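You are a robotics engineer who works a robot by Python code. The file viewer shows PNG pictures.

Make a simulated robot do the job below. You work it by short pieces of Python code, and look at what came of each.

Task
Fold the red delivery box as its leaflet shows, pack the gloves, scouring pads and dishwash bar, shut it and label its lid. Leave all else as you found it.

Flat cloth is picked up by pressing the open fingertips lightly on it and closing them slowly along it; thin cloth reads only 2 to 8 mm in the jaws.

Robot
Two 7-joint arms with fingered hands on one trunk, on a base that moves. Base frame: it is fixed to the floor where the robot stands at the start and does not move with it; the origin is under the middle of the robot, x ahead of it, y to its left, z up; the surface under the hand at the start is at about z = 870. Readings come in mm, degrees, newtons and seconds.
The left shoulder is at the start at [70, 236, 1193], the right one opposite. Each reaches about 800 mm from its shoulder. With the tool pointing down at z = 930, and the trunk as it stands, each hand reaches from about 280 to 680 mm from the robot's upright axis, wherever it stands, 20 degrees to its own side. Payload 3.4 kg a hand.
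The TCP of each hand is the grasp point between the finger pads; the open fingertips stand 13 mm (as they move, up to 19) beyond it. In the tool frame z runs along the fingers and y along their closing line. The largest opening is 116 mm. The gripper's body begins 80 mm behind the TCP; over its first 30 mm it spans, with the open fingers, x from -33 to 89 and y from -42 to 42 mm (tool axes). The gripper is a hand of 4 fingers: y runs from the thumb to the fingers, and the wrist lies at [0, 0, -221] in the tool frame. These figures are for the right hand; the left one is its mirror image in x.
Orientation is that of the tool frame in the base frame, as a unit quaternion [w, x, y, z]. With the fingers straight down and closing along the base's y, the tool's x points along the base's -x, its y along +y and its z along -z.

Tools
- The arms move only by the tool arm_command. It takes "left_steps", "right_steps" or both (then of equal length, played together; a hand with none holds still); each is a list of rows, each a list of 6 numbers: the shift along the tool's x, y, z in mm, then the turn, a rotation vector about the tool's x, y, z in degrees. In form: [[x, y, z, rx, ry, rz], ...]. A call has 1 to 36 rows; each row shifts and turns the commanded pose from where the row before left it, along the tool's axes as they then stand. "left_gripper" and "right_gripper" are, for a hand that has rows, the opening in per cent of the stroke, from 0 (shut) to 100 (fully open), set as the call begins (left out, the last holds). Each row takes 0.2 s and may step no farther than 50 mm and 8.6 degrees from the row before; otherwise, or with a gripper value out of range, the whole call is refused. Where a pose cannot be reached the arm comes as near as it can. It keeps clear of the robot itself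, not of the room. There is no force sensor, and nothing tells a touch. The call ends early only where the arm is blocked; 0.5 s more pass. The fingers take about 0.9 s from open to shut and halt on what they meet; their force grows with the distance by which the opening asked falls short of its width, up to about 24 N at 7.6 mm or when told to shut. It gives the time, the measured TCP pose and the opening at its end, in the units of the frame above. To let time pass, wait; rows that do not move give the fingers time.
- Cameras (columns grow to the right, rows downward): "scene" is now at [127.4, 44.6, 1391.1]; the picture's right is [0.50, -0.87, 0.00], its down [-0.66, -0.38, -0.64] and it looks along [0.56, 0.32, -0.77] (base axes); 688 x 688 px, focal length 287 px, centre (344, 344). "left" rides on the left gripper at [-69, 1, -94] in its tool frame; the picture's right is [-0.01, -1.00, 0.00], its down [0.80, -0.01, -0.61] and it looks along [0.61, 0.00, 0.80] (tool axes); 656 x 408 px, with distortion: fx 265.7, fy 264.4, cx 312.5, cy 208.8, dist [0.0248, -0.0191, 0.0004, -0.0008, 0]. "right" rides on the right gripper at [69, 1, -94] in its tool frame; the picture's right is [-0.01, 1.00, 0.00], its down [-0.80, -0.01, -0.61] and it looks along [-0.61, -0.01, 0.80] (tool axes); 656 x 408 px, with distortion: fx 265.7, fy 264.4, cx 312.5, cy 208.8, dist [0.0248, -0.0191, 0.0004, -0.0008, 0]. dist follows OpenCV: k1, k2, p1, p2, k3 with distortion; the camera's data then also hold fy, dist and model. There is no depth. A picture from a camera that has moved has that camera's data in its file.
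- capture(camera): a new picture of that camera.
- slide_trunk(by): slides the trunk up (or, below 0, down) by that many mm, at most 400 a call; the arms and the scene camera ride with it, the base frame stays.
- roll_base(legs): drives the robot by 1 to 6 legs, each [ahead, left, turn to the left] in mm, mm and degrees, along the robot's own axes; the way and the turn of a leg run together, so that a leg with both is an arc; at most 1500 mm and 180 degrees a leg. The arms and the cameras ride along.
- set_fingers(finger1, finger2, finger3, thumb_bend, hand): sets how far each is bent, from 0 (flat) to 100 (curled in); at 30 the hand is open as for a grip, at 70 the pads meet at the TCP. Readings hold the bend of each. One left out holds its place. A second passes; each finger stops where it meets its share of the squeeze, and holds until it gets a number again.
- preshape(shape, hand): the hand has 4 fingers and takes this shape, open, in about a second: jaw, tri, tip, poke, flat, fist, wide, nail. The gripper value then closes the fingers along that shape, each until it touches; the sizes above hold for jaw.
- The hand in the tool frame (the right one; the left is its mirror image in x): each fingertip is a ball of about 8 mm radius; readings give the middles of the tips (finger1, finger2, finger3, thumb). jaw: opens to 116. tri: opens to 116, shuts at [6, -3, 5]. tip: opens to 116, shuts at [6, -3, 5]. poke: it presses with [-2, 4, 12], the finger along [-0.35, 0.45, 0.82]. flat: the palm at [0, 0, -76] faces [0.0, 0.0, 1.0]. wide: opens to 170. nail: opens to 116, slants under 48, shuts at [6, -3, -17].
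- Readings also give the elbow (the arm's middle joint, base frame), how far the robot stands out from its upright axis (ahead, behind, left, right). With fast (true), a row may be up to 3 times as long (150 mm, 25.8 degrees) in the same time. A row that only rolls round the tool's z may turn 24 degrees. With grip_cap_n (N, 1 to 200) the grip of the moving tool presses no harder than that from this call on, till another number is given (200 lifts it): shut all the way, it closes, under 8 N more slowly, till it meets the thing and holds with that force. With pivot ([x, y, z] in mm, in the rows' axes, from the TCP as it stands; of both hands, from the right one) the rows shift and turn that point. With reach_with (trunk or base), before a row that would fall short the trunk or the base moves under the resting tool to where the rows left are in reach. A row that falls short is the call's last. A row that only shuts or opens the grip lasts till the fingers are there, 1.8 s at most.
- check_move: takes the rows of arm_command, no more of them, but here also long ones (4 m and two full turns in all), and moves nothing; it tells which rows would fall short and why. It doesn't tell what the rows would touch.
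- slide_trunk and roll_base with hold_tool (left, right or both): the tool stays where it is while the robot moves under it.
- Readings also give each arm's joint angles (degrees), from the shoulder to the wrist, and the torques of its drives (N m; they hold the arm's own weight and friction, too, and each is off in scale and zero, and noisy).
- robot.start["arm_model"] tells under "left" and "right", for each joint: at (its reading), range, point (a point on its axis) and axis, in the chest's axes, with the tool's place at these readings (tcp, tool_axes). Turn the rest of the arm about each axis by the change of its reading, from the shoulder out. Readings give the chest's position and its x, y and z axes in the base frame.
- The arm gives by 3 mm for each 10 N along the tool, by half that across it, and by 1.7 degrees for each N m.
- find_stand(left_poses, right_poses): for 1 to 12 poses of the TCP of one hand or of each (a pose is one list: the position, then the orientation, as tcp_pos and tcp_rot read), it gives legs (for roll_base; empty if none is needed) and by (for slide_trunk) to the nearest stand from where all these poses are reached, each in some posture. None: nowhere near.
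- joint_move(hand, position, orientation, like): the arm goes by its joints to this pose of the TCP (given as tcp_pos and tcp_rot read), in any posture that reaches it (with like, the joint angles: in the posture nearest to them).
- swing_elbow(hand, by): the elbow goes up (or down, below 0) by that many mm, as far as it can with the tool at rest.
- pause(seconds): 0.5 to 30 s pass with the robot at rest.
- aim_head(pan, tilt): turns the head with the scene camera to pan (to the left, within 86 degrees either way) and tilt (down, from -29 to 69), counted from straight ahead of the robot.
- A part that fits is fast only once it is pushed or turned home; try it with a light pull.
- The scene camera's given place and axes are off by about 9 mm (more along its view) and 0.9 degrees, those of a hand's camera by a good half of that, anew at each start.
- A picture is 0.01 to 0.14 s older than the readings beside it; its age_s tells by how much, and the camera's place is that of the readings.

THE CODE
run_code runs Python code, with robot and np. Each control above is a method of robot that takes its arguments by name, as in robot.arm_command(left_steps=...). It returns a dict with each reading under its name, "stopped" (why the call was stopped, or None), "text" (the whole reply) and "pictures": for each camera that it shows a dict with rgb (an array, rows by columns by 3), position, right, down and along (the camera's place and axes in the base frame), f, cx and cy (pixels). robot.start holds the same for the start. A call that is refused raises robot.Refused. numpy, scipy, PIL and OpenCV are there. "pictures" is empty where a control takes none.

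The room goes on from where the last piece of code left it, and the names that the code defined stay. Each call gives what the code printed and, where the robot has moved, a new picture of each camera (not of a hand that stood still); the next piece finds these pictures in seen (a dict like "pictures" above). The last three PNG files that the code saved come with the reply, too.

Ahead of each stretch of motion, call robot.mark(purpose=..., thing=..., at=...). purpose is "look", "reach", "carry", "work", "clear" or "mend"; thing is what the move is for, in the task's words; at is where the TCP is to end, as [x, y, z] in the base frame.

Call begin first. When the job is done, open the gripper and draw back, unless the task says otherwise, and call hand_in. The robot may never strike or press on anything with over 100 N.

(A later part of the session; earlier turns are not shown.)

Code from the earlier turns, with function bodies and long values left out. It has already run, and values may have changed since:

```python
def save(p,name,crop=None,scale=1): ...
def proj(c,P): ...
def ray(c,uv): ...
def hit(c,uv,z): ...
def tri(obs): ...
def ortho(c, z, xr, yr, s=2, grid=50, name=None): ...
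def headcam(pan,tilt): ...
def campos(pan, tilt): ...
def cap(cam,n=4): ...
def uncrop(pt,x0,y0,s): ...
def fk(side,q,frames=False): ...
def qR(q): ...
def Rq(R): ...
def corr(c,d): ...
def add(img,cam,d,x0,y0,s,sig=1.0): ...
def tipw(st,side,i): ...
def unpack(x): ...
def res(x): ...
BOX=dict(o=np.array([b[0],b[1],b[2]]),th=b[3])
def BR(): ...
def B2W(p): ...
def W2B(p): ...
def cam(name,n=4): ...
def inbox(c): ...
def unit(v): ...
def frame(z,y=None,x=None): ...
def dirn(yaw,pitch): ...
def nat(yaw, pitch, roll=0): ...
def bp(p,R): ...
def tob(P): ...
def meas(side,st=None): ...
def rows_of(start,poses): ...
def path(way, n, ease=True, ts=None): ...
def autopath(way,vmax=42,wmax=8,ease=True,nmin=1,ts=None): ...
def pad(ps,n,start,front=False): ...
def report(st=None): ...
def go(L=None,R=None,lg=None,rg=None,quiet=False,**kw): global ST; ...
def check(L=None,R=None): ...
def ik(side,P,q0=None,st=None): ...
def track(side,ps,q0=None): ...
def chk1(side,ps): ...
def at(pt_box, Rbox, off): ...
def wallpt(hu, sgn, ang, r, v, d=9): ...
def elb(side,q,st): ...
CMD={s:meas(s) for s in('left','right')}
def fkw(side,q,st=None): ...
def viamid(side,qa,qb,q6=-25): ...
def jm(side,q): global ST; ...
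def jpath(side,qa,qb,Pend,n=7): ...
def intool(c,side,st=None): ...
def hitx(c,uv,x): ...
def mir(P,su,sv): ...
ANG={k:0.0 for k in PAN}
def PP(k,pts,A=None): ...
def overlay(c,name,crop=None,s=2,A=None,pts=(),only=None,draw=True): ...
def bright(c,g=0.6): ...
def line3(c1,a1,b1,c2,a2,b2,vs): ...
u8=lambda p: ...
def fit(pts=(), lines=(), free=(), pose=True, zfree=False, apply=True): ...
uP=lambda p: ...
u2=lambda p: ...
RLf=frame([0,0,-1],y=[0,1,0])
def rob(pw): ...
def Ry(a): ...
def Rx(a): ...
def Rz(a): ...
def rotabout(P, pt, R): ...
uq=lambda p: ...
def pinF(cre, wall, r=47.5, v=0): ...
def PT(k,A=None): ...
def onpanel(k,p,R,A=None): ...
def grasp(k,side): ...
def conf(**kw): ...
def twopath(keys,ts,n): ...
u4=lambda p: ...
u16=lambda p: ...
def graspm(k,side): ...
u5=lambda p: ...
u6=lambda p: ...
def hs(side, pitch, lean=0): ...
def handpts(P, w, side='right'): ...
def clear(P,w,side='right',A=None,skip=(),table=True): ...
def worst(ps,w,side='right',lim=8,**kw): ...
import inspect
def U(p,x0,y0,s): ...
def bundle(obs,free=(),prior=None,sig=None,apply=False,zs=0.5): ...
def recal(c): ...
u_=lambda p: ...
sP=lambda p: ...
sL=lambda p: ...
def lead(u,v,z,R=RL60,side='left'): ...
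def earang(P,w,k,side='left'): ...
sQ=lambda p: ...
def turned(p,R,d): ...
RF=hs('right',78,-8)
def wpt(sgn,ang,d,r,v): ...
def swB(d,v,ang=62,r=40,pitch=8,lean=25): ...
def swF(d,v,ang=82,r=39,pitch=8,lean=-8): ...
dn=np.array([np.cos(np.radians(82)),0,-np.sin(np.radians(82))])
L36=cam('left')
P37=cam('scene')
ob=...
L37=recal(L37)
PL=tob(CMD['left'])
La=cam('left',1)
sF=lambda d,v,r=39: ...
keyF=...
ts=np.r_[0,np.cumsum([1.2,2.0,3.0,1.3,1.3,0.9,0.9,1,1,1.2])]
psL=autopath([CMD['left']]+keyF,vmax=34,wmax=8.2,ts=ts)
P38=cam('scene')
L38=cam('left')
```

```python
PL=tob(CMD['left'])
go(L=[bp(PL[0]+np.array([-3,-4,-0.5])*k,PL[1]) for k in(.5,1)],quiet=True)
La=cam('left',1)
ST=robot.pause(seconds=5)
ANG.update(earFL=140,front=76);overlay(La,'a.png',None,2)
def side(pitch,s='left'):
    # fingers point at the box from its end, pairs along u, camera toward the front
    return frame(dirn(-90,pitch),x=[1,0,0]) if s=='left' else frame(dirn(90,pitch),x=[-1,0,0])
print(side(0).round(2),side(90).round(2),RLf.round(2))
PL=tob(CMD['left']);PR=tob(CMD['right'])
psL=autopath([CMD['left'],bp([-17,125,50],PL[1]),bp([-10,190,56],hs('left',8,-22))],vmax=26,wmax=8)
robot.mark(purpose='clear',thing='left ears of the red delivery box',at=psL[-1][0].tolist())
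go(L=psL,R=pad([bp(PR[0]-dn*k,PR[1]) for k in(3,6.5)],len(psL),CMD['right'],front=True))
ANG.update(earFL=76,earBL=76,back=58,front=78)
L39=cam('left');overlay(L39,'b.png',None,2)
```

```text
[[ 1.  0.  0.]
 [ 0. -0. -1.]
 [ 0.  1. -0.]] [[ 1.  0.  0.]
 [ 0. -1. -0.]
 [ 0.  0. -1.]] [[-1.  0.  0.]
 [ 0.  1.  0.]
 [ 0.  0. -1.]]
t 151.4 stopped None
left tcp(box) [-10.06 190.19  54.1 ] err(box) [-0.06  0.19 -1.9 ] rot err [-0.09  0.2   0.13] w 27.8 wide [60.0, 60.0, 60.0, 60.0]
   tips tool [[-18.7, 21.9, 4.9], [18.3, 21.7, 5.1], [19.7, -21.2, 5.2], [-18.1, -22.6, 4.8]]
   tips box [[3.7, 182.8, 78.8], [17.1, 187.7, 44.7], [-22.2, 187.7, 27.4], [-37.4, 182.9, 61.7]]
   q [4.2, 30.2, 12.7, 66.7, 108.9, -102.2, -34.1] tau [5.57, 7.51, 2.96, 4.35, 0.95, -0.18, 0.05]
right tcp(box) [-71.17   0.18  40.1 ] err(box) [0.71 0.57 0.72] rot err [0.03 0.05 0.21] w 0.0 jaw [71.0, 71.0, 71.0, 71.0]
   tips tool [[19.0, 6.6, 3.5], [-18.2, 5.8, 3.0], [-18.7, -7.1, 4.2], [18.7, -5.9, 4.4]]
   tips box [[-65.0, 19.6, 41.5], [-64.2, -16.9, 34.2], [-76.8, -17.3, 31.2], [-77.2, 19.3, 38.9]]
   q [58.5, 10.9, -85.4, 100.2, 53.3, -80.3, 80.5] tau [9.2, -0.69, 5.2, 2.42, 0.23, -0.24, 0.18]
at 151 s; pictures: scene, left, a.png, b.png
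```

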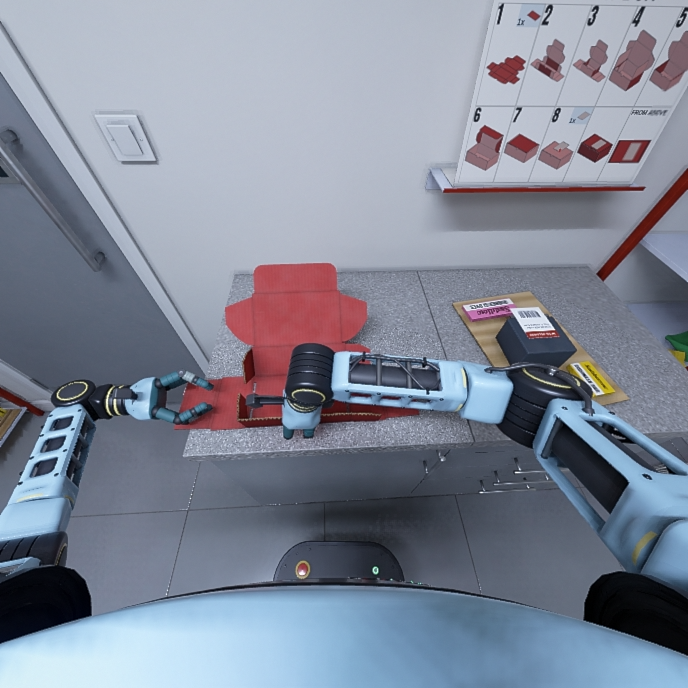

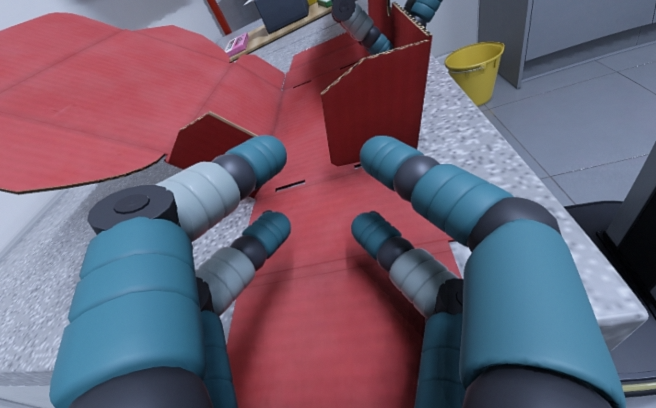

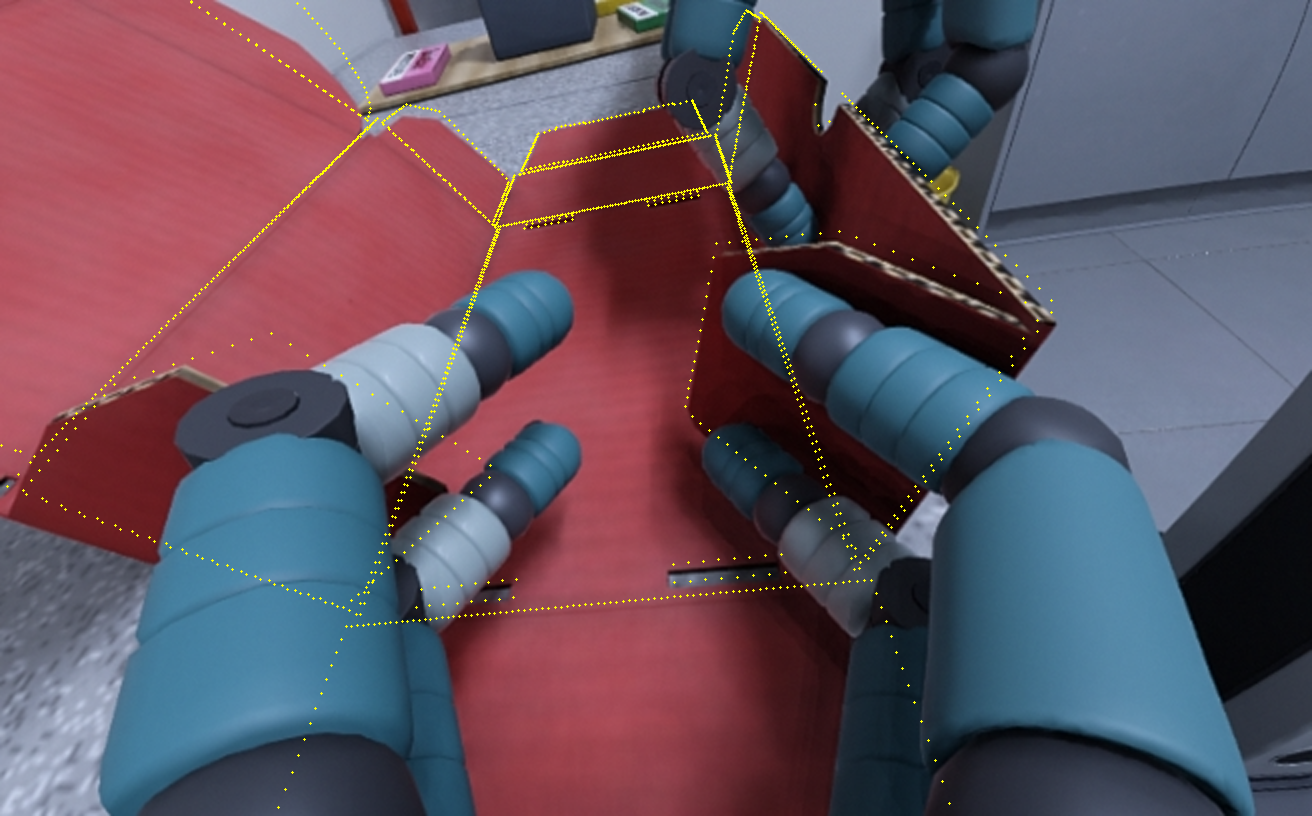

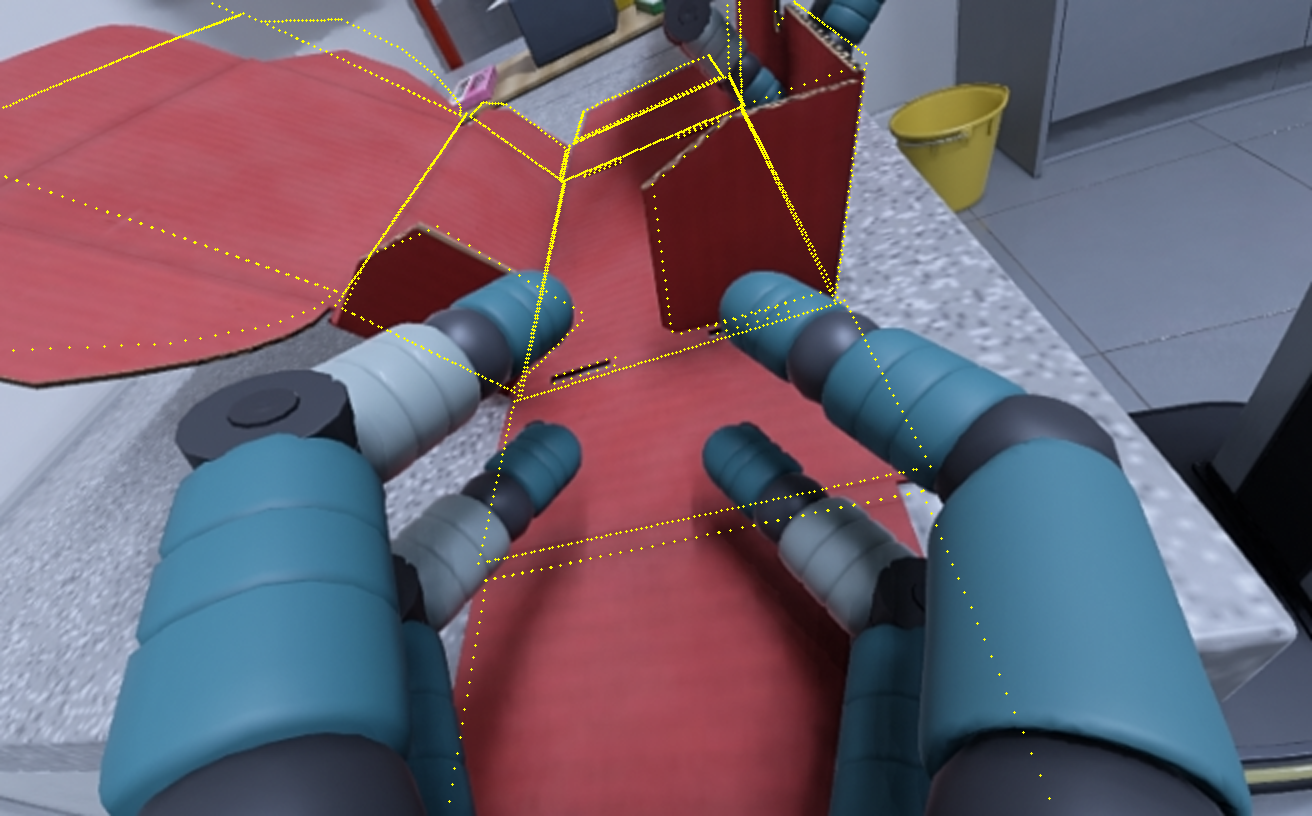

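```python
P39=cam('scene')
pts=[(L39,'earFL',(-119.5,170,-1),u_((645,187))),(L39,'earFL',(-70,170,-2),u_((667,331))),(L39,'earFL',(-135,110,-2),u_((861,81))),(L39,'earBL',(133,144,-1),u_((360,261))),(L39,'earBL',(119.5,170,-1),u_((420,227))),(L39,'back',(137.2,110,-1),u_((333,322))),
(L39,'wingL',(193,166,-2),u_((36,387))),(L39,'bottom',(47,107),u_((551,380))),(L39,'bottom',(20.6,107),u_((609,361))),(L39,'inR',(-58,-264.4),u_((707,58))),(L39,'inR',(58,-264.4),u_((582,112))),(P39,'inL',(-58,264.4),sQ((161,543))),(P39,'inR',(-58,-264.4),sQ((893,484)))]
fit(pts=pts,free=['front','back','lid','earFL','earBL'])
for px in[(1296,634),(1200,637),(200,738),(10,744)]: print(W2B(hit(L39,u_(px),868)).round(1))
overlay(L39,'b.png',None,2);overlay(P39,'a.png',(120,250,480,520),3)
```

```text
shift(box) [ 1.22 -0.74 -0.  ] turn -0.07 {'front': np.float64(78.6), 'back': np.float64(54.9), 'lid': np.float64(-17.2), 'earFL': np.float64(78.2), 'earBL': np.float64(77.8)}
 res [-0.4 -0.3  0.2  0.3 -0.1 -7.2 -1.1 -0.3  0.3  0.  -1.5 -3.8 -3.4  0.9  0.7 -0.7  1.3 -0.4 -0.1 -1.5  0.1 -0.3  0.3 -1.4  0.8  0.4]
{'o': array([557.48, 441.16, 870.2 ]), 'th': np.float64(-8.433167713029114)}
[-108.1  235.8   -2.2]
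[-94.5 233.7  -2.2]
[155.9 227.4  -2.2]
[264.  222.3  -2.2]
at 151 s; pictures: b.png, a.png
```

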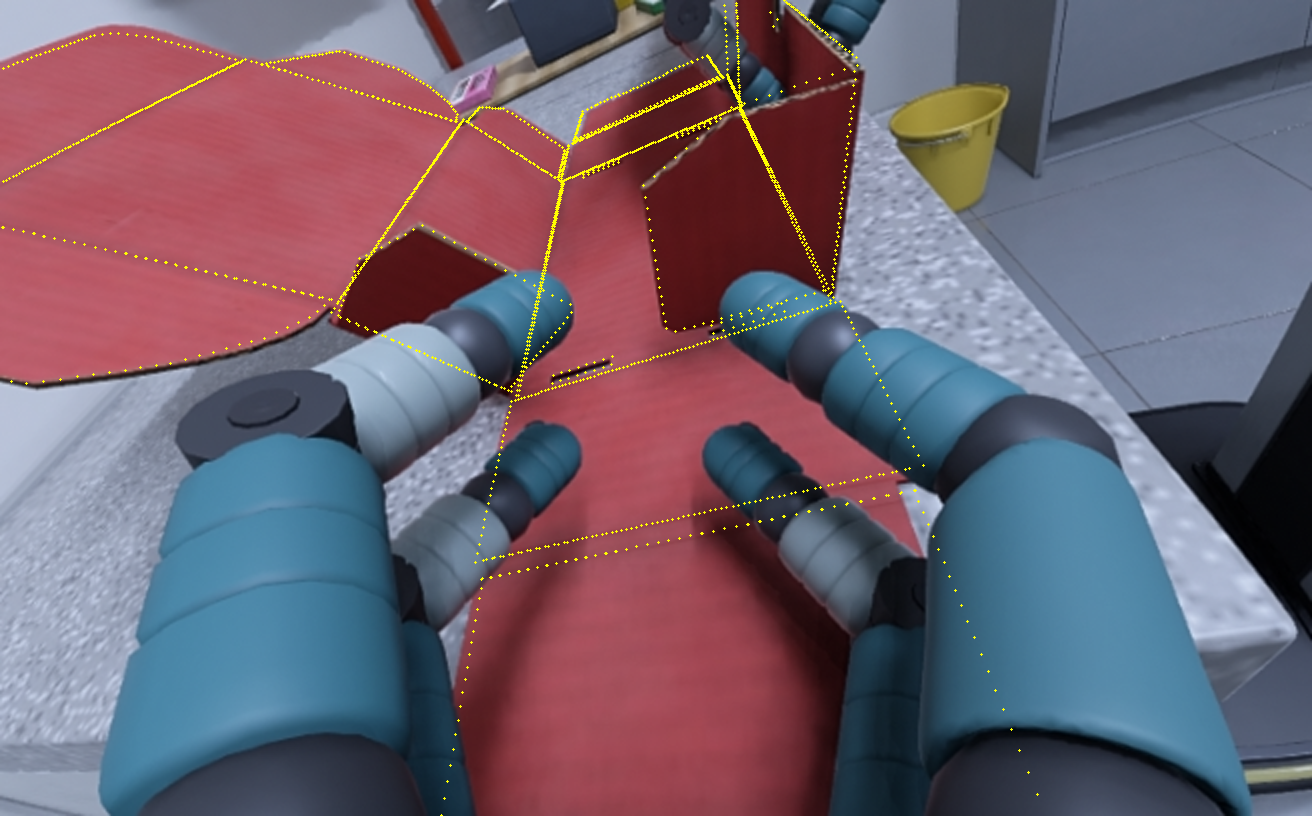

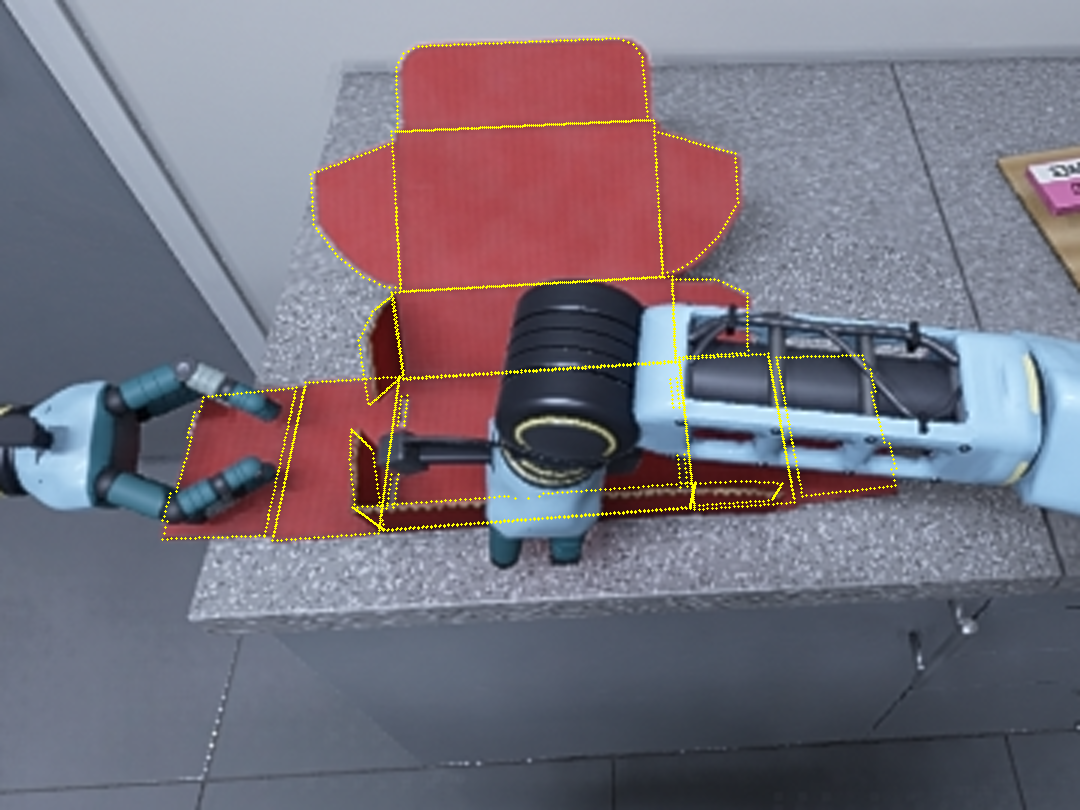

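```python
ANG.update(front=80,back=55,lid=-17,earFL=78,earBL=78,earFR=0,earBR=0)
best=[]
for lean in(16,20,24,28):
  for w in(40,48,56):
    for u in(76,80,84,88):
      for z in(36,39,42):
        R_=hs('right',17,lean);m=min(min(clear(bp([u,v,z+dz],R_),w,'right').values()) for v,dz in((-106,0),(-130,1),(-160,2)))
        best.append((round(m,1),lean,w,u,z))
best.sort(reverse=True);print(best[:14])
```

```text
[(6.7, 24, 40, 88, 42), (6.3, 24, 40, 84, 42), (5.4, 28, 40, 88, 42), (5.4, 28, 40, 84, 42), (5.1, 24, 48, 88, 42), (5.1, 24, 48, 84, 42), (5.1, 24, 48, 80, 42), (5.0, 20, 40, 88, 39), (5.0, 20, 40, 84, 39), (4.5, 20, 56, 88, 42), (4.3, 28, 40, 80, 42), (4.1, 20, 48, 88, 42), (4.0, 16, 56, 88, 39), (3.9, 20, 56, 84, 42)]
at 151 s; pictures: none, as the robot has not moved
```

```python
from scipy.optimize import minimize
def chain(t):
    a0=np.radians(t[0]);a1=a0+np.radians(t[1]);a2=a1+np.radians(t[2])
    p0=np.array([113.2,-1]);e=lambda a:np.array([np.cos(a),np.sin(a)])
    p1=p0+73.8*e(a0);p2=p1+6.5*e(a1);return p0,p1,p2,e(a0),e(a2)
def sd(p,e,q): d=q-p;return d@np.array([e[1],-e[0]]),d@e   # distance on the outer side, place along
def En(a,t0,k):
    ke=0.003;ay=t0/(ke-k);a=abs(a)
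    return 0.5*ke*a*a if a<ay else 0.5*ke*ay*ay+t0*(a-ay)+0.5*k*(a*a-ay*ay)
def simside(BU,t0=0.03,k=0.00124,top=1.0):
    t=np.zeros(3)
    for B,Uu in BU:
        def c1(t): p0,p1,p2,e0,e2=chain(t);return sd(p2,e2,Uu)[0]-10
        def c2(t):
            p0,p1,p2,e0,e2=chain(t);return sd(p0,e0,B)[0]-9.5
        r=minimize(lambda t:En(t[0],t0,k)+top*(En(t[1],t0,k)+En(t[2],t0,k)),t+1,constraints=[{'type':'ineq','fun':c1},{'type':'ineq','fun':c2}],bounds=[(0,91.5),(0,142),(0,142)],method='SLSQP');t=r.x
        p0,p1,p2,e0,e2=chain(t);print(B.round(),Uu.round(),t.round(),'s on inner',round(sd(p2,e2,Uu)[1]),'lower gap',round(c2(t),1))
cS=35
def BUof(b,p,c=cS): return np.array(b,float),np.array(b,float)+2*c*np.array([-np.sin(np.radians(p)),np.cos(np.radians(p))])
KS=[((249,-88),0),((248,-30),10),((246,14),26),((200,40),26),((155,46),26),((124,44),35),((123,42),55),((123,40),75)]
for top in(1,0.6,1.6): simside([BUof(*k) for k in KS],top=top);print()
def sidepose(b,p,u=25,c=cS,s='left'):
    sg=1 if s=='left' else -1
    return at([u,sg*b[0],b[1]],side(p,s),[0,-c,5])
print(side(0,'right').round(2))
keyS=[sidepose(*k) for k in KS]
print(track('left',[bp([0,240,40],hs('left',6,-50))]+keyS).round(0))
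```

```text
[249. -88.] [249. -18.] [0. 0. 0.] s on inner 56 lower gap 77.5
[248. -30.] [236.  39.] [17.  7.  6.] s on inner 48 lower gap 57.6
[246.  14.] [215.  77.] [34. 10.  9.] s on inner 47 lower gap 52.1
[200.  40.] [169. 103.] [58. 13. 11.] s on inner 37 lower gap 42.2
[155.  46.] [124. 109.] [81. 15. 12.] s on inner 29 lower gap 24.4
[124.  44.] [ 84. 101.] [88. 38. 29.] s on inner 35 lower gap -0.0
[123.  42.] [66. 82.] [90. 52. 45.] s on inner 42 lower gap 0.0
[123.  40.] [55. 58.] [90. 62. 57.] s on inner 55 lower gap 0.0

[249. -88.] [249. -18.] [0. 0. 0.] s on inner 56 lower gap 77.5
[248. -30.] [236.  39.] [14. 11.  9.] s on inner 48 lower gap 52.2
[246.  14.] [215.  77.] [28. 17. 15.] s on inner 49 lower gap 40.4
[200.  40.] [169. 103.] [31. 41. 36.] s on inner 60 lower gap -0.0
[155.  46.] [124. 109.] [57. 42. 36.] s on inner 49 lower gap -0.0
[124.  44.] [ 84. 101.] [88. 38. 29.] s on inner 35 lower gap 0.0
[123.  42.] [66. 82.] [90. 52. 45.] s on inner 42 lower gap -0.0
[123.  40.] [55. 58.] [90. 62. 57.] s on inner 55 lower gap -0.0

[249. -88.] [249. -18.] [0. 0. 0.] s on inner 56 lower gap 77.5
[248. -30.] [236.  39.] [19.  5.  4.] s on inner 48 lower gap 61.6
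[246.  14.] [215.  77.] [37.  7.  6.] s on inner 47 lower gap 58.0
[200.  40.] [169. 103.] [61.  8.  7.] s on inner 37 lower gap 46.8
[155.  46.] [124. 109.] [84.  9.  8.] s on inner 29 lower gap 27.5
[124.  44.] [ 84. 101.] [92. 35. 26.] s on inner 32 lower gap 2.5
[123.  42.] [66. 82.] [90. 52. 45.] s on inner 42 lower gap -0.0
[123.  40.] [55. 58.] [90. 62. 57.] s on inner 55 lower gap 0.0

[[-1.  0.  0.]
 [ 0.  0.  1.]
 [ 0.  1. -0.]]
[[  18.   40.   -7.   40.  124. -105.  -77.    0.]
 [  32.   31.   13.   11.   87. -105. -133.   54.]
 [  39.   34.    2.   11.   90. -110. -130.   12.]
 [  18.   48.  -12.   60.  113.  -94. -105.    0.]
 [  13.   51.  -14.   74.  117.  -86.  -96.    0.]
 [  13.   49.  -15.   81.  114.  -81.  -90.    0.]
 [  15.   50.  -21.   91.  105.  -74.  -79.    0.]
 [  28.   54.  -36.  100.   88.  -74.  -60.    0.]
 [  46.   52.  -58.  102.   74.  -80.  -43.    0.]]
at 151 s; pictures: none, as the robot has not moved
```

```python
robot.mark(purpose='reach',thing='left side wall of the red delivery box',at=B2W([25,266,-56]).tolist())
ST=robot.slide_trunk(by=-90,hold_tool='both');report();print(ST['text'][:500])
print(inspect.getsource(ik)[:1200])
```

```text
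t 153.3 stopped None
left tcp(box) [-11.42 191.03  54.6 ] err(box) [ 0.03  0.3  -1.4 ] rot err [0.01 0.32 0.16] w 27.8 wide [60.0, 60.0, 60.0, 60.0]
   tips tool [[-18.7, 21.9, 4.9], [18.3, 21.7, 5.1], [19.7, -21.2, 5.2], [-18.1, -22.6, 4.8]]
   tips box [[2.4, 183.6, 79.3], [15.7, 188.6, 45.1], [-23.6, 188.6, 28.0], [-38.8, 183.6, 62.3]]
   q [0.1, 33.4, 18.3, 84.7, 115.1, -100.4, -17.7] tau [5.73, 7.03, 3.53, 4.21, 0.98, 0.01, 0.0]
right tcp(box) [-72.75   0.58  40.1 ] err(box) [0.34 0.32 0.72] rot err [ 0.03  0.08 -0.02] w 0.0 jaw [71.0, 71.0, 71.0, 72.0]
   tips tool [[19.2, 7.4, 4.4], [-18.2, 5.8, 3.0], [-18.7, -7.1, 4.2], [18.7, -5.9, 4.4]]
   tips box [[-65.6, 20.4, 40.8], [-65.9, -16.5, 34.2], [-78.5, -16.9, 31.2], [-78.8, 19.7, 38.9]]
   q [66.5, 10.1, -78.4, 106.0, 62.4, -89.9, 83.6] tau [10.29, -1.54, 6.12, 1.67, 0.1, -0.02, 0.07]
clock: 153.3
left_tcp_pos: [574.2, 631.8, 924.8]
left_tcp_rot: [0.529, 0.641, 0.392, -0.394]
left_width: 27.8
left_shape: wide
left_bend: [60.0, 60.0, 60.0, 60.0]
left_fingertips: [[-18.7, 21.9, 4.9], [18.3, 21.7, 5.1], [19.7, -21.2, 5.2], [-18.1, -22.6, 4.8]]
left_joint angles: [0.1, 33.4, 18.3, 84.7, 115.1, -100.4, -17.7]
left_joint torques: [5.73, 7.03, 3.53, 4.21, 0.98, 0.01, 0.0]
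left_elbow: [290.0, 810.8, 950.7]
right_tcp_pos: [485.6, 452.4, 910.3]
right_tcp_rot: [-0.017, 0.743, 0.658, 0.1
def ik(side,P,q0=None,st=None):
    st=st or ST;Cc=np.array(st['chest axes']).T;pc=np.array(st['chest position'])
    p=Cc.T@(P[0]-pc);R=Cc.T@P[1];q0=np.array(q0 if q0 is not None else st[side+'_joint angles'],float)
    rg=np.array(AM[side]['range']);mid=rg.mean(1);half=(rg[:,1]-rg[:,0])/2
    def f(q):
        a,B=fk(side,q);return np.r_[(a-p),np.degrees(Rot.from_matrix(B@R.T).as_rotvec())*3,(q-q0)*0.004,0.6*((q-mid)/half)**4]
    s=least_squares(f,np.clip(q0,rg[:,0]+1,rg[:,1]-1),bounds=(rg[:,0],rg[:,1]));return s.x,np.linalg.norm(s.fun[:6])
at 153 s; pictures: scene
```

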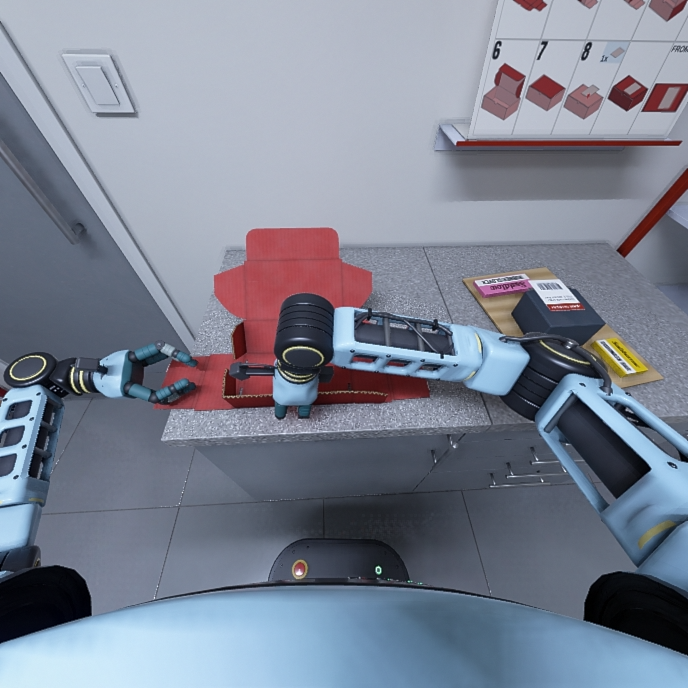

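```python
RB1=hs('right',17,22);Gb=np.array([84.,-106,40.5])
PR=tob(CMD['right'])
wayR=[CMD['right'],bp([-74,-25,76],RF),bp([-62,-110,100],hs('right',62,-6)),bp([15,-190,94],hs('right',40,6)),bp([80,-196,56],hs('right',22,19)),bp([85,-150,43],RB1),bp(Gb,RB1)]
psR=autopath(wayR,vmax=40,wmax=8.3)
worst(psR,[20,46]+[46]*30,'right',lim=9);print(chk1('right',psR))
KS=[((272,-91),18),((262,-26),22),((246,14),26),((200,40),26),((155,46),26),((124,44),35),((123,42),55),((123,40),75)]
keyS=[sidepose(*k) for k in KS];T0=tob(keyS[0])[0];print(T0)
wayL=[CMD['left'],bp([5,255,68],hs('left',12,-52)),bp([20,302,40],hs('left',17,-82)),bp([25,300,-30],side(18)),keyS[0]]
print(hs('left',18,-90).round(2),side(18).round(2))
wayL[1]=(wayL[1][0],BR()@side(12)@Rz(-38));wayL[2]=(wayL[2][0],BR()@side(17)@Rz(-8))
print((BR().T@wayL[1][1]).round(2))
psL=autopath(wayL,vmax=40,wmax=8.3)
worst(psL,54,'left',lim=12,table=False);print(chk1('left',psL));print(track('left',psL+keyS)[::2].round(0));print(track('right',psR)[::3].round(0))
```

```text
0 [-74.  -6.  52.] {'front': 8}
1 [-74. -21.  73.] {}
2 [-71. -47.  86.] {}
3 [-66. -80.  96.] {}
4 [ -62. -109.  100.] {}
5 [ -53. -134.  100.] {}
6 [ -35. -157.   99.] {}
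7 [ -13. -175.   97.] {}
8 [   8. -187.   95.] {}
9 [  25. -192.   91.] {}
10 [  44. -195.   82.] {}
11 [  62. -196.   71.] {}
12 [  76. -196.   59.] {}
13 [  84. -181.   49.] {}
14 [  85. -144.   42.] {'table': 7}
15 [  85. -119.   41.] {'table': 5}
16 [  84. -106.   40.] {'table': 5, 'wingR': 6}
every row is in reach
[ 25.   265.94 -56.17]
[[ 0.95  0.    0.31]
 [ 0.31  0.   -0.95]
 [-0.    1.   -0.  ]] [[ 1.   -0.    0.  ]
 [ 0.   -0.31 -0.95]
 [ 0.    0.95 -0.31]]
[[ 0.79  0.62  0.  ]
 [ 0.13 -0.16 -0.98]
 [-0.6   0.77 -0.21]]
0 [-10. 196.  58.] {}
1 [ -7. 207.  62.] {}
2 [ -4. 221.  65.] {}
3 [ -1. 233.  67.] {}
4 [  2. 245.  68.] {}
5 [  5. 256.  68.] {}
6 [  8. 268.  66.] {}
7 [ 12. 281.  63.] {}
8 [ 15. 291.  57.] {}
9 [ 17. 299.  49.] {}
10 [ 20. 302.  38.] {}
11 [ 23. 302.   5.] {}
12 [ 25. 300. -31.] {'inL': 8}
13 [ 25. 281. -49.] {'inL': 3}
14 [ 25. 266. -56.] {'inL': 1}
every row is in reach
[[  -1.   44.    9.   83.  126.  -93.  -25.    0.]
 [   2.   51.    4.   78.  131.  -95.  -39.    0.]
 [   7.   55.   -1.   71.  133.  -98.  -53.    0.]
 [  14.   58.   -8.   64.  134. -101.  -68.    0.]
 [  22.   60.  -17.   55.  134. -104.  -85.    0.]
 [  28.   59.  -24.   48.  133. -105. -101.    0.]
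 [  42.   46.  -35.   19.  123. -110. -124.    0.]
 [  33.   46.  -30.   31.  124. -103. -121.    0.]
 [  20.   57.  -19.   61.  127.  -94. -104.    0.]
 [  13.   59.  -10.   86.  123.  -85.  -85.    0.]
 [  20.   57.  -18.  100.  111.  -77.  -68.    0.]
 [  63.   56.  -64.  107.   86.  -85.  -38.    0.]]
[[ 80.  13. -88. 107.  73. -80.  88.   0.]
 [ 86.  35. -87. 119.  86. -69.  78.   0.]
 [ 70.  53. -73. 113. 103. -66.  49.   0.]
 [ 56.  44. -55.  87. 115. -77.  30.   0.]
 [ 54.  27. -46.  53. 118. -88.  19.   0.]
 [ 50.  15. -41.  47. 113. -84.  20.   0.]]
at 153 s; pictures: scene
```

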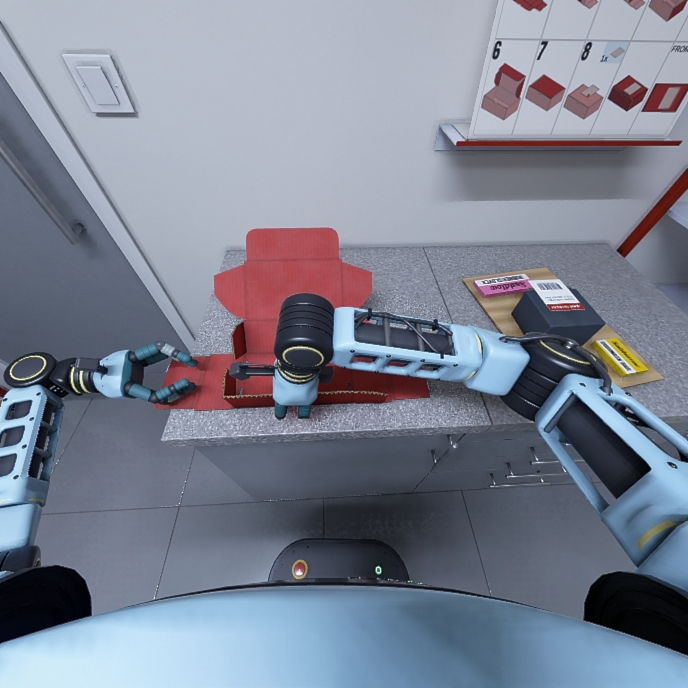

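```python
KS[0]=((272,-95),18);keyS=[sidepose(*k) for k in KS]
wayL[3]=bp([25,299,-36],side(18));wayL[4]=keyS[0]
psL=autopath(wayL,vmax=38,wmax=8,nmin=18)
robot.mark(purpose='reach',thing='left side wall and back wall of the red delivery box',at=psL[-1][0].tolist())
go(L=psL,R=[CMD['right']]+psR,lg=32,rg=41)
P40=cam('scene');L40=cam('left');R40=cam('right')
overlay(P40,'a.png',(100,210,500,490),3);overlay(L40,'b.png',None,2);overlay(R40,'c.png',None,2)
print(ST['right_elbow'],ST['left_elbow'])
```

```text
t 158.1 stopped None
left tcp(box) [ 26.13 267.06 -62.5 ] err(box) [ 1.13  1.12 -2.33] rot err [-0.29 -0.08 -0.04] w 53.7 wide [51.0, 51.0, 51.0, 52.0]
   tips tool [[-19.0, 34.8, 5.0], [18.7, 35.3, 5.1], [19.1, -34.9, 4.9], [-19.2, -34.9, 5.8]]
   tips box [[7.1, 251.7, -30.9], [44.8, 251.4, -30.4], [45.3, 273.0, -97.2], [7.0, 272.2, -97.5]]
   q [31.8, 40.0, -8.9, 28.1, 103.8, -107.6, -120.8] tau [8.46, 7.91, 2.27, 3.15, 0.72, -0.4, 0.01]
right tcp(box) [  85.03 -107.65   38.9 ] err(box) [ 1.03 -1.65 -1.6 ] rot err [-0.16  0.26 -0.28] w 47.6 jaw [54.0, 54.0, 54.0, 53.0]
   tips tool [[19.1, 30.9, 5.3], [-19.1, 31.2, 3.9], [-19.1, -32.8, 4.9], [18.9, -32.2, 4.9]]
   tips box [[120.0, -97.2, 42.6], [106.5, -109.7, 9.1], [47.2, -108.4, 33.1], [61.6, -97.2, 66.5]]
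   q [50.6, 16.3, -45.9, 49.2, 117.8, -80.7, 20.3] tau [13.45, 1.19, 4.34, 3.64, 0.9, -0.25, 0.03]
[314.1, 96.5, 1019.4] [398.8, 798.3, 1008.5]
at 158 s; pictures: scene, right, left, a.png, b.png, c.png
```

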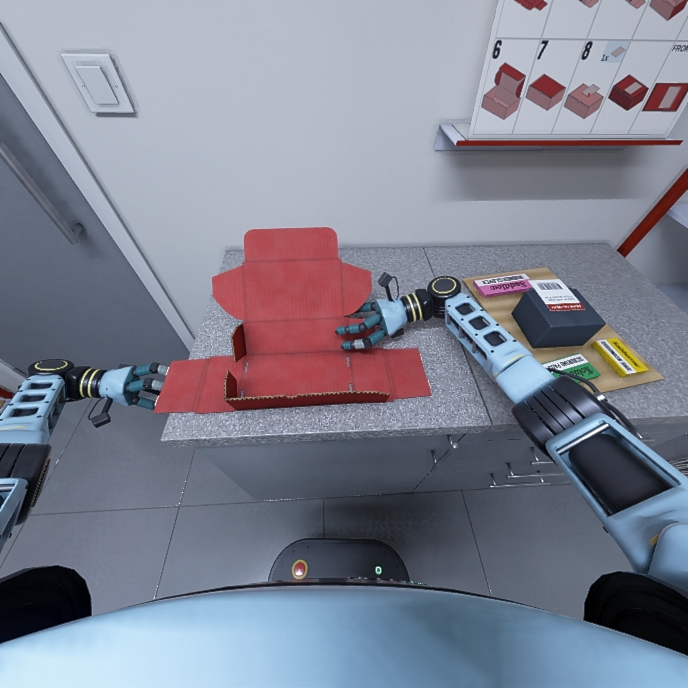

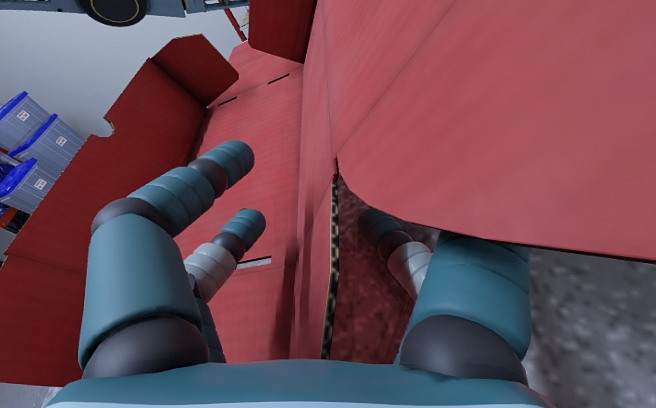

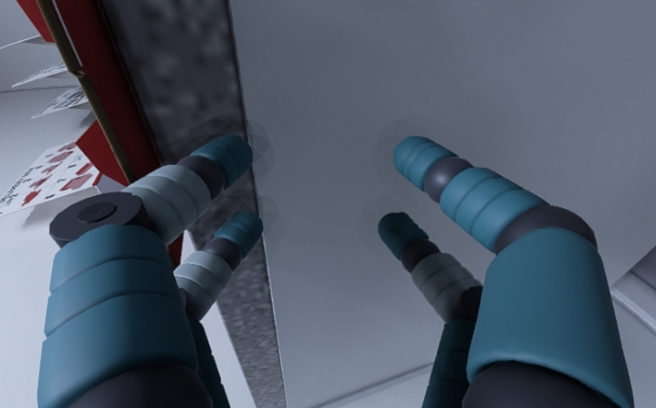

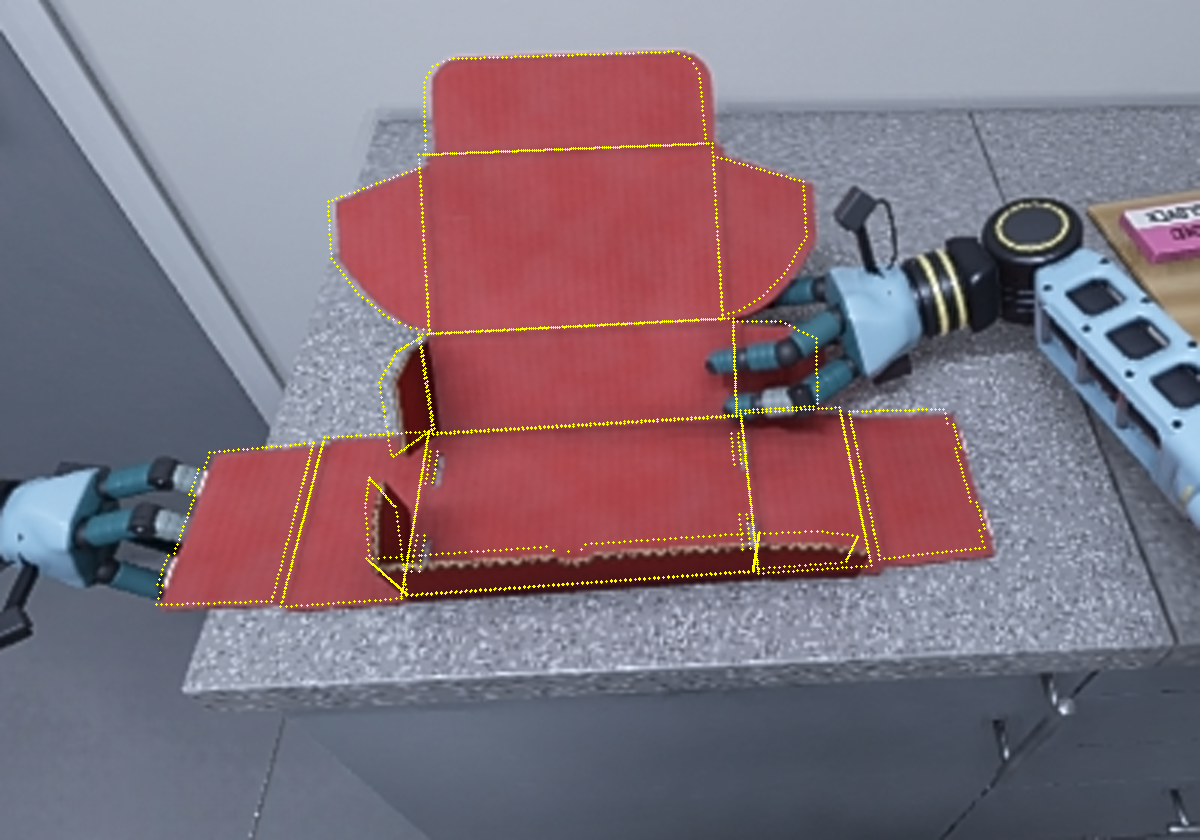

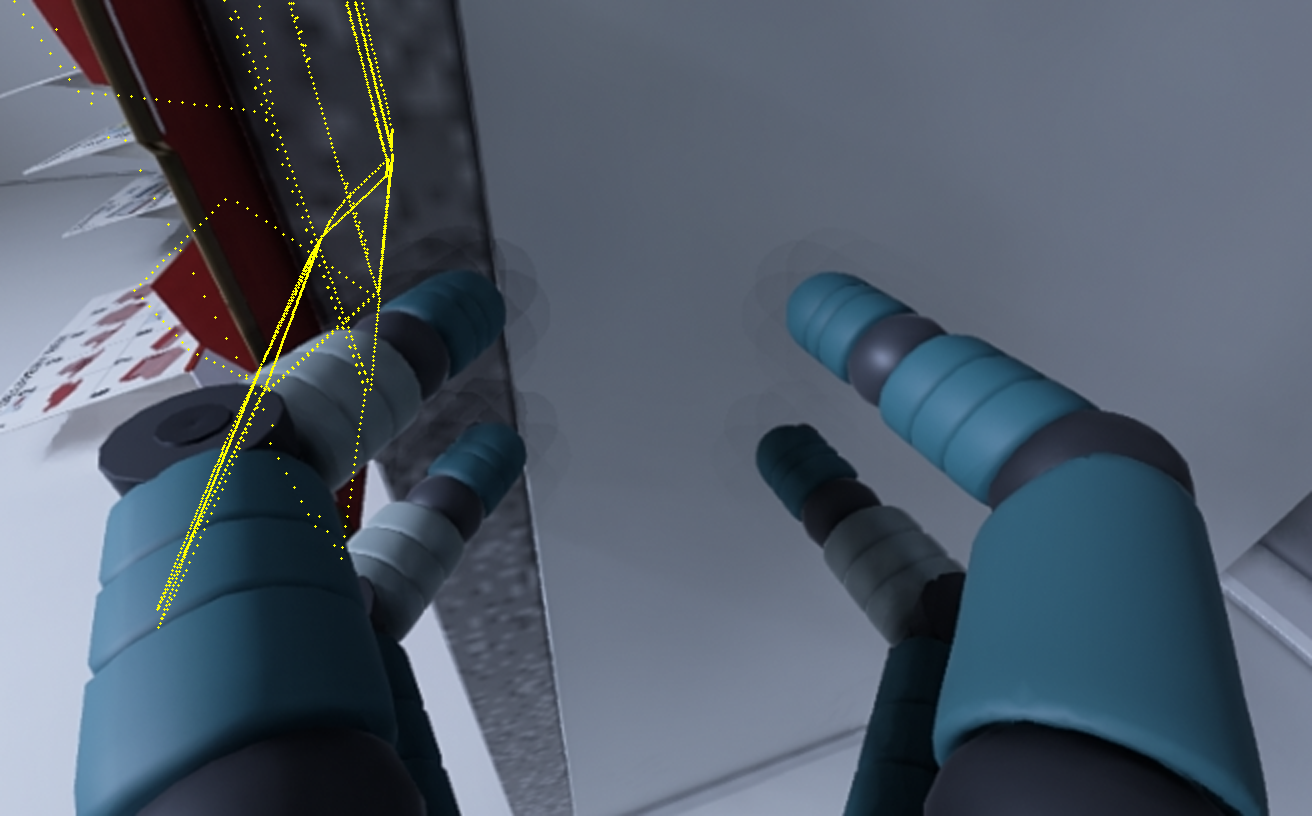

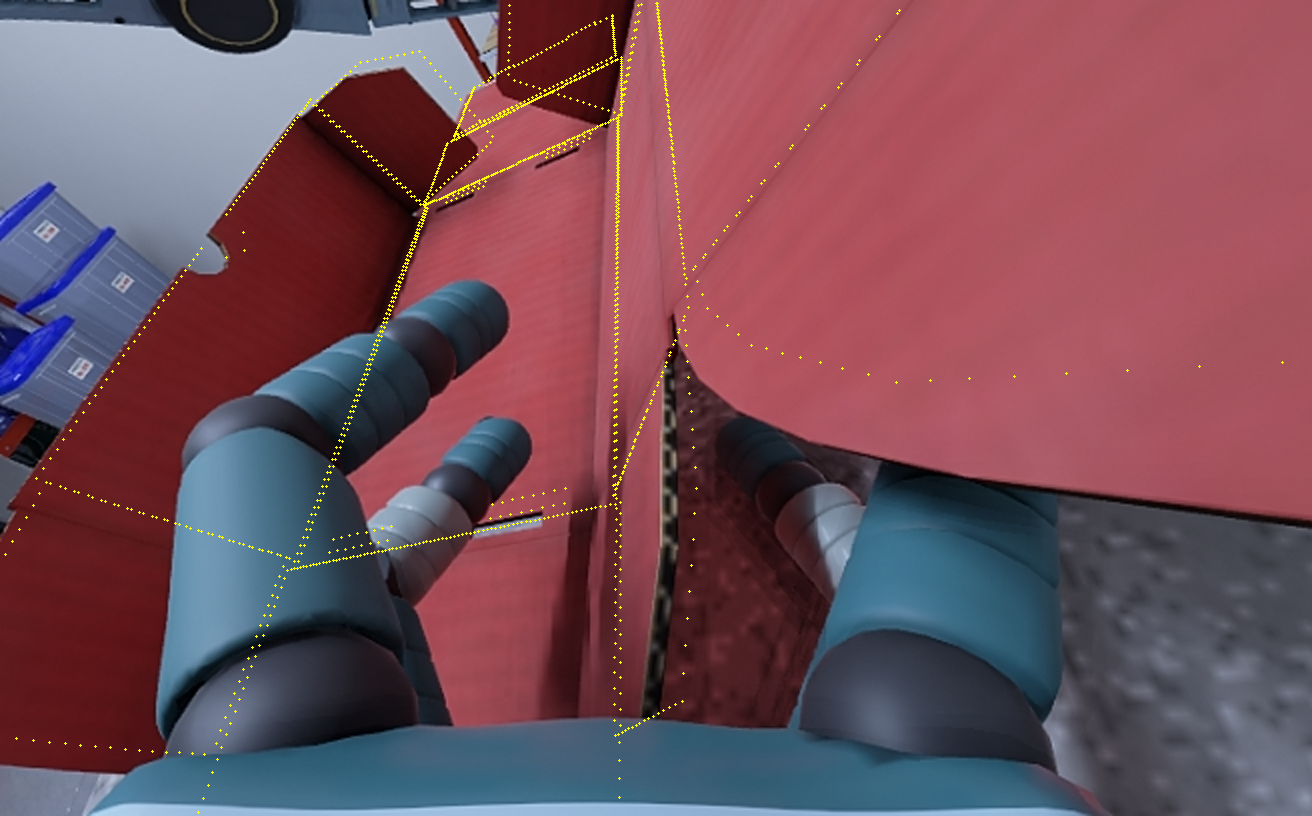

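```python
sS=lambda p:uncrop(p,100,210,3)
pts=[(R40,'bottom',(-47,107),u_((437,211))),(R40,'bottom',(-20.6,107),u_((472,195))),(R40,'bottom',(20.6,107),u_((537,166))),(R40,'bottom',(47,107),u_((578,150))),(R40,'bottom',(47,-107),u_((541,520))),(R40,'earFL',(-119.5,170),u_((404,68))),
(P40,'inL',(-58,264.4),sS((159,607))),(P40,'inR',(-58,-264.4),sS((993,554))),(P40,'inR',(58,-264.4),sS((952,413))),(P40,'inL',(58,264.4),sS((212,455))),(P40,'wingR',(232,-166),sS((814,184))),(P40,'wingL',(232,166),sS((337,202))),(R40,'back',(137.2,-110),u_((676,340))),(L40,'inL',(58,264.4,-2),u_((256,372)))]
fit(pts=pts,free=['back','lid','front'])
overlay(P40,'a.png',(100,210,500,490),3);overlay(R40,'c.png',None,2);report()
```

```text
shift(box) [-7.01 -6.93  0.  ] turn 0.56 {'back': np.float64(52.4), 'lid': np.float64(-12.7), 'front': np.float64(80.6)}
 res [-2.   0.6 -0.9  0.3 -2.2  0.7 -1.2 -1.1  2.2 -0.9  0.2 -1.5  1.4  3.7  1.3 -0.5  0.4 -0.   1.   2.6 -1.   0.2 -1.4  2.  -0.1  1.7 41.5 65.6]
{'o': array([549.53, 435.33, 870.2 ]), 'th': np.float64(-7.8693240425900015)}
t 158.1 stopped None
left tcp(box) [ 35.84 273.65 -62.5 ] err(box) [ 1.15  1.11 -2.33] rot err [-0.29 -0.07 -0.04] w 53.7 wide [51.0, 51.0, 51.0, 52.0]
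   tips tool [[-19.0, 34.8, 5.0], [18.7, 35.3, 5.1], [19.1, -34.9, 4.9], [-19.2, -34.9, 5.8]]
   tips box [[16.6, 258.5, -30.9], [54.3, 257.9, -30.4], [55.0, 279.4, -97.2], [16.7, 278.9, -97.5]]
   q [31.8, 40.0, -8.9, 28.1, 103.8, -107.6, -120.8] tau [8.46, 7.91, 2.27, 3.15, 0.72, -0.4, 0.01]
right tcp(box) [  91.04 -101.62   38.9 ] err(box) [ 1.01 -1.66 -1.6 ] rot err [-0.16  0.26 -0.28] w 47.6 jaw [54.0, 54.0, 54.0, 53.0]
   tips tool [[19.1, 30.9, 5.3], [-19.1, 31.2, 3.9], [-19.1, -32.8, 4.9], [18.9, -32.2, 4.9]]
   tips box [[126.1, -91.5, 42.6], [112.5, -103.9, 9.1], [53.2, -102.0, 33.1], [67.7, -91.0, 66.5]]
   q [50.6, 16.3, -45.9, 49.2, 117.8, -80.7, 20.3] tau [13.45, 1.19, 4.34, 3.64, 0.9, -0.25, 0.03]
at 158 s; pictures: a.png, c.png
```

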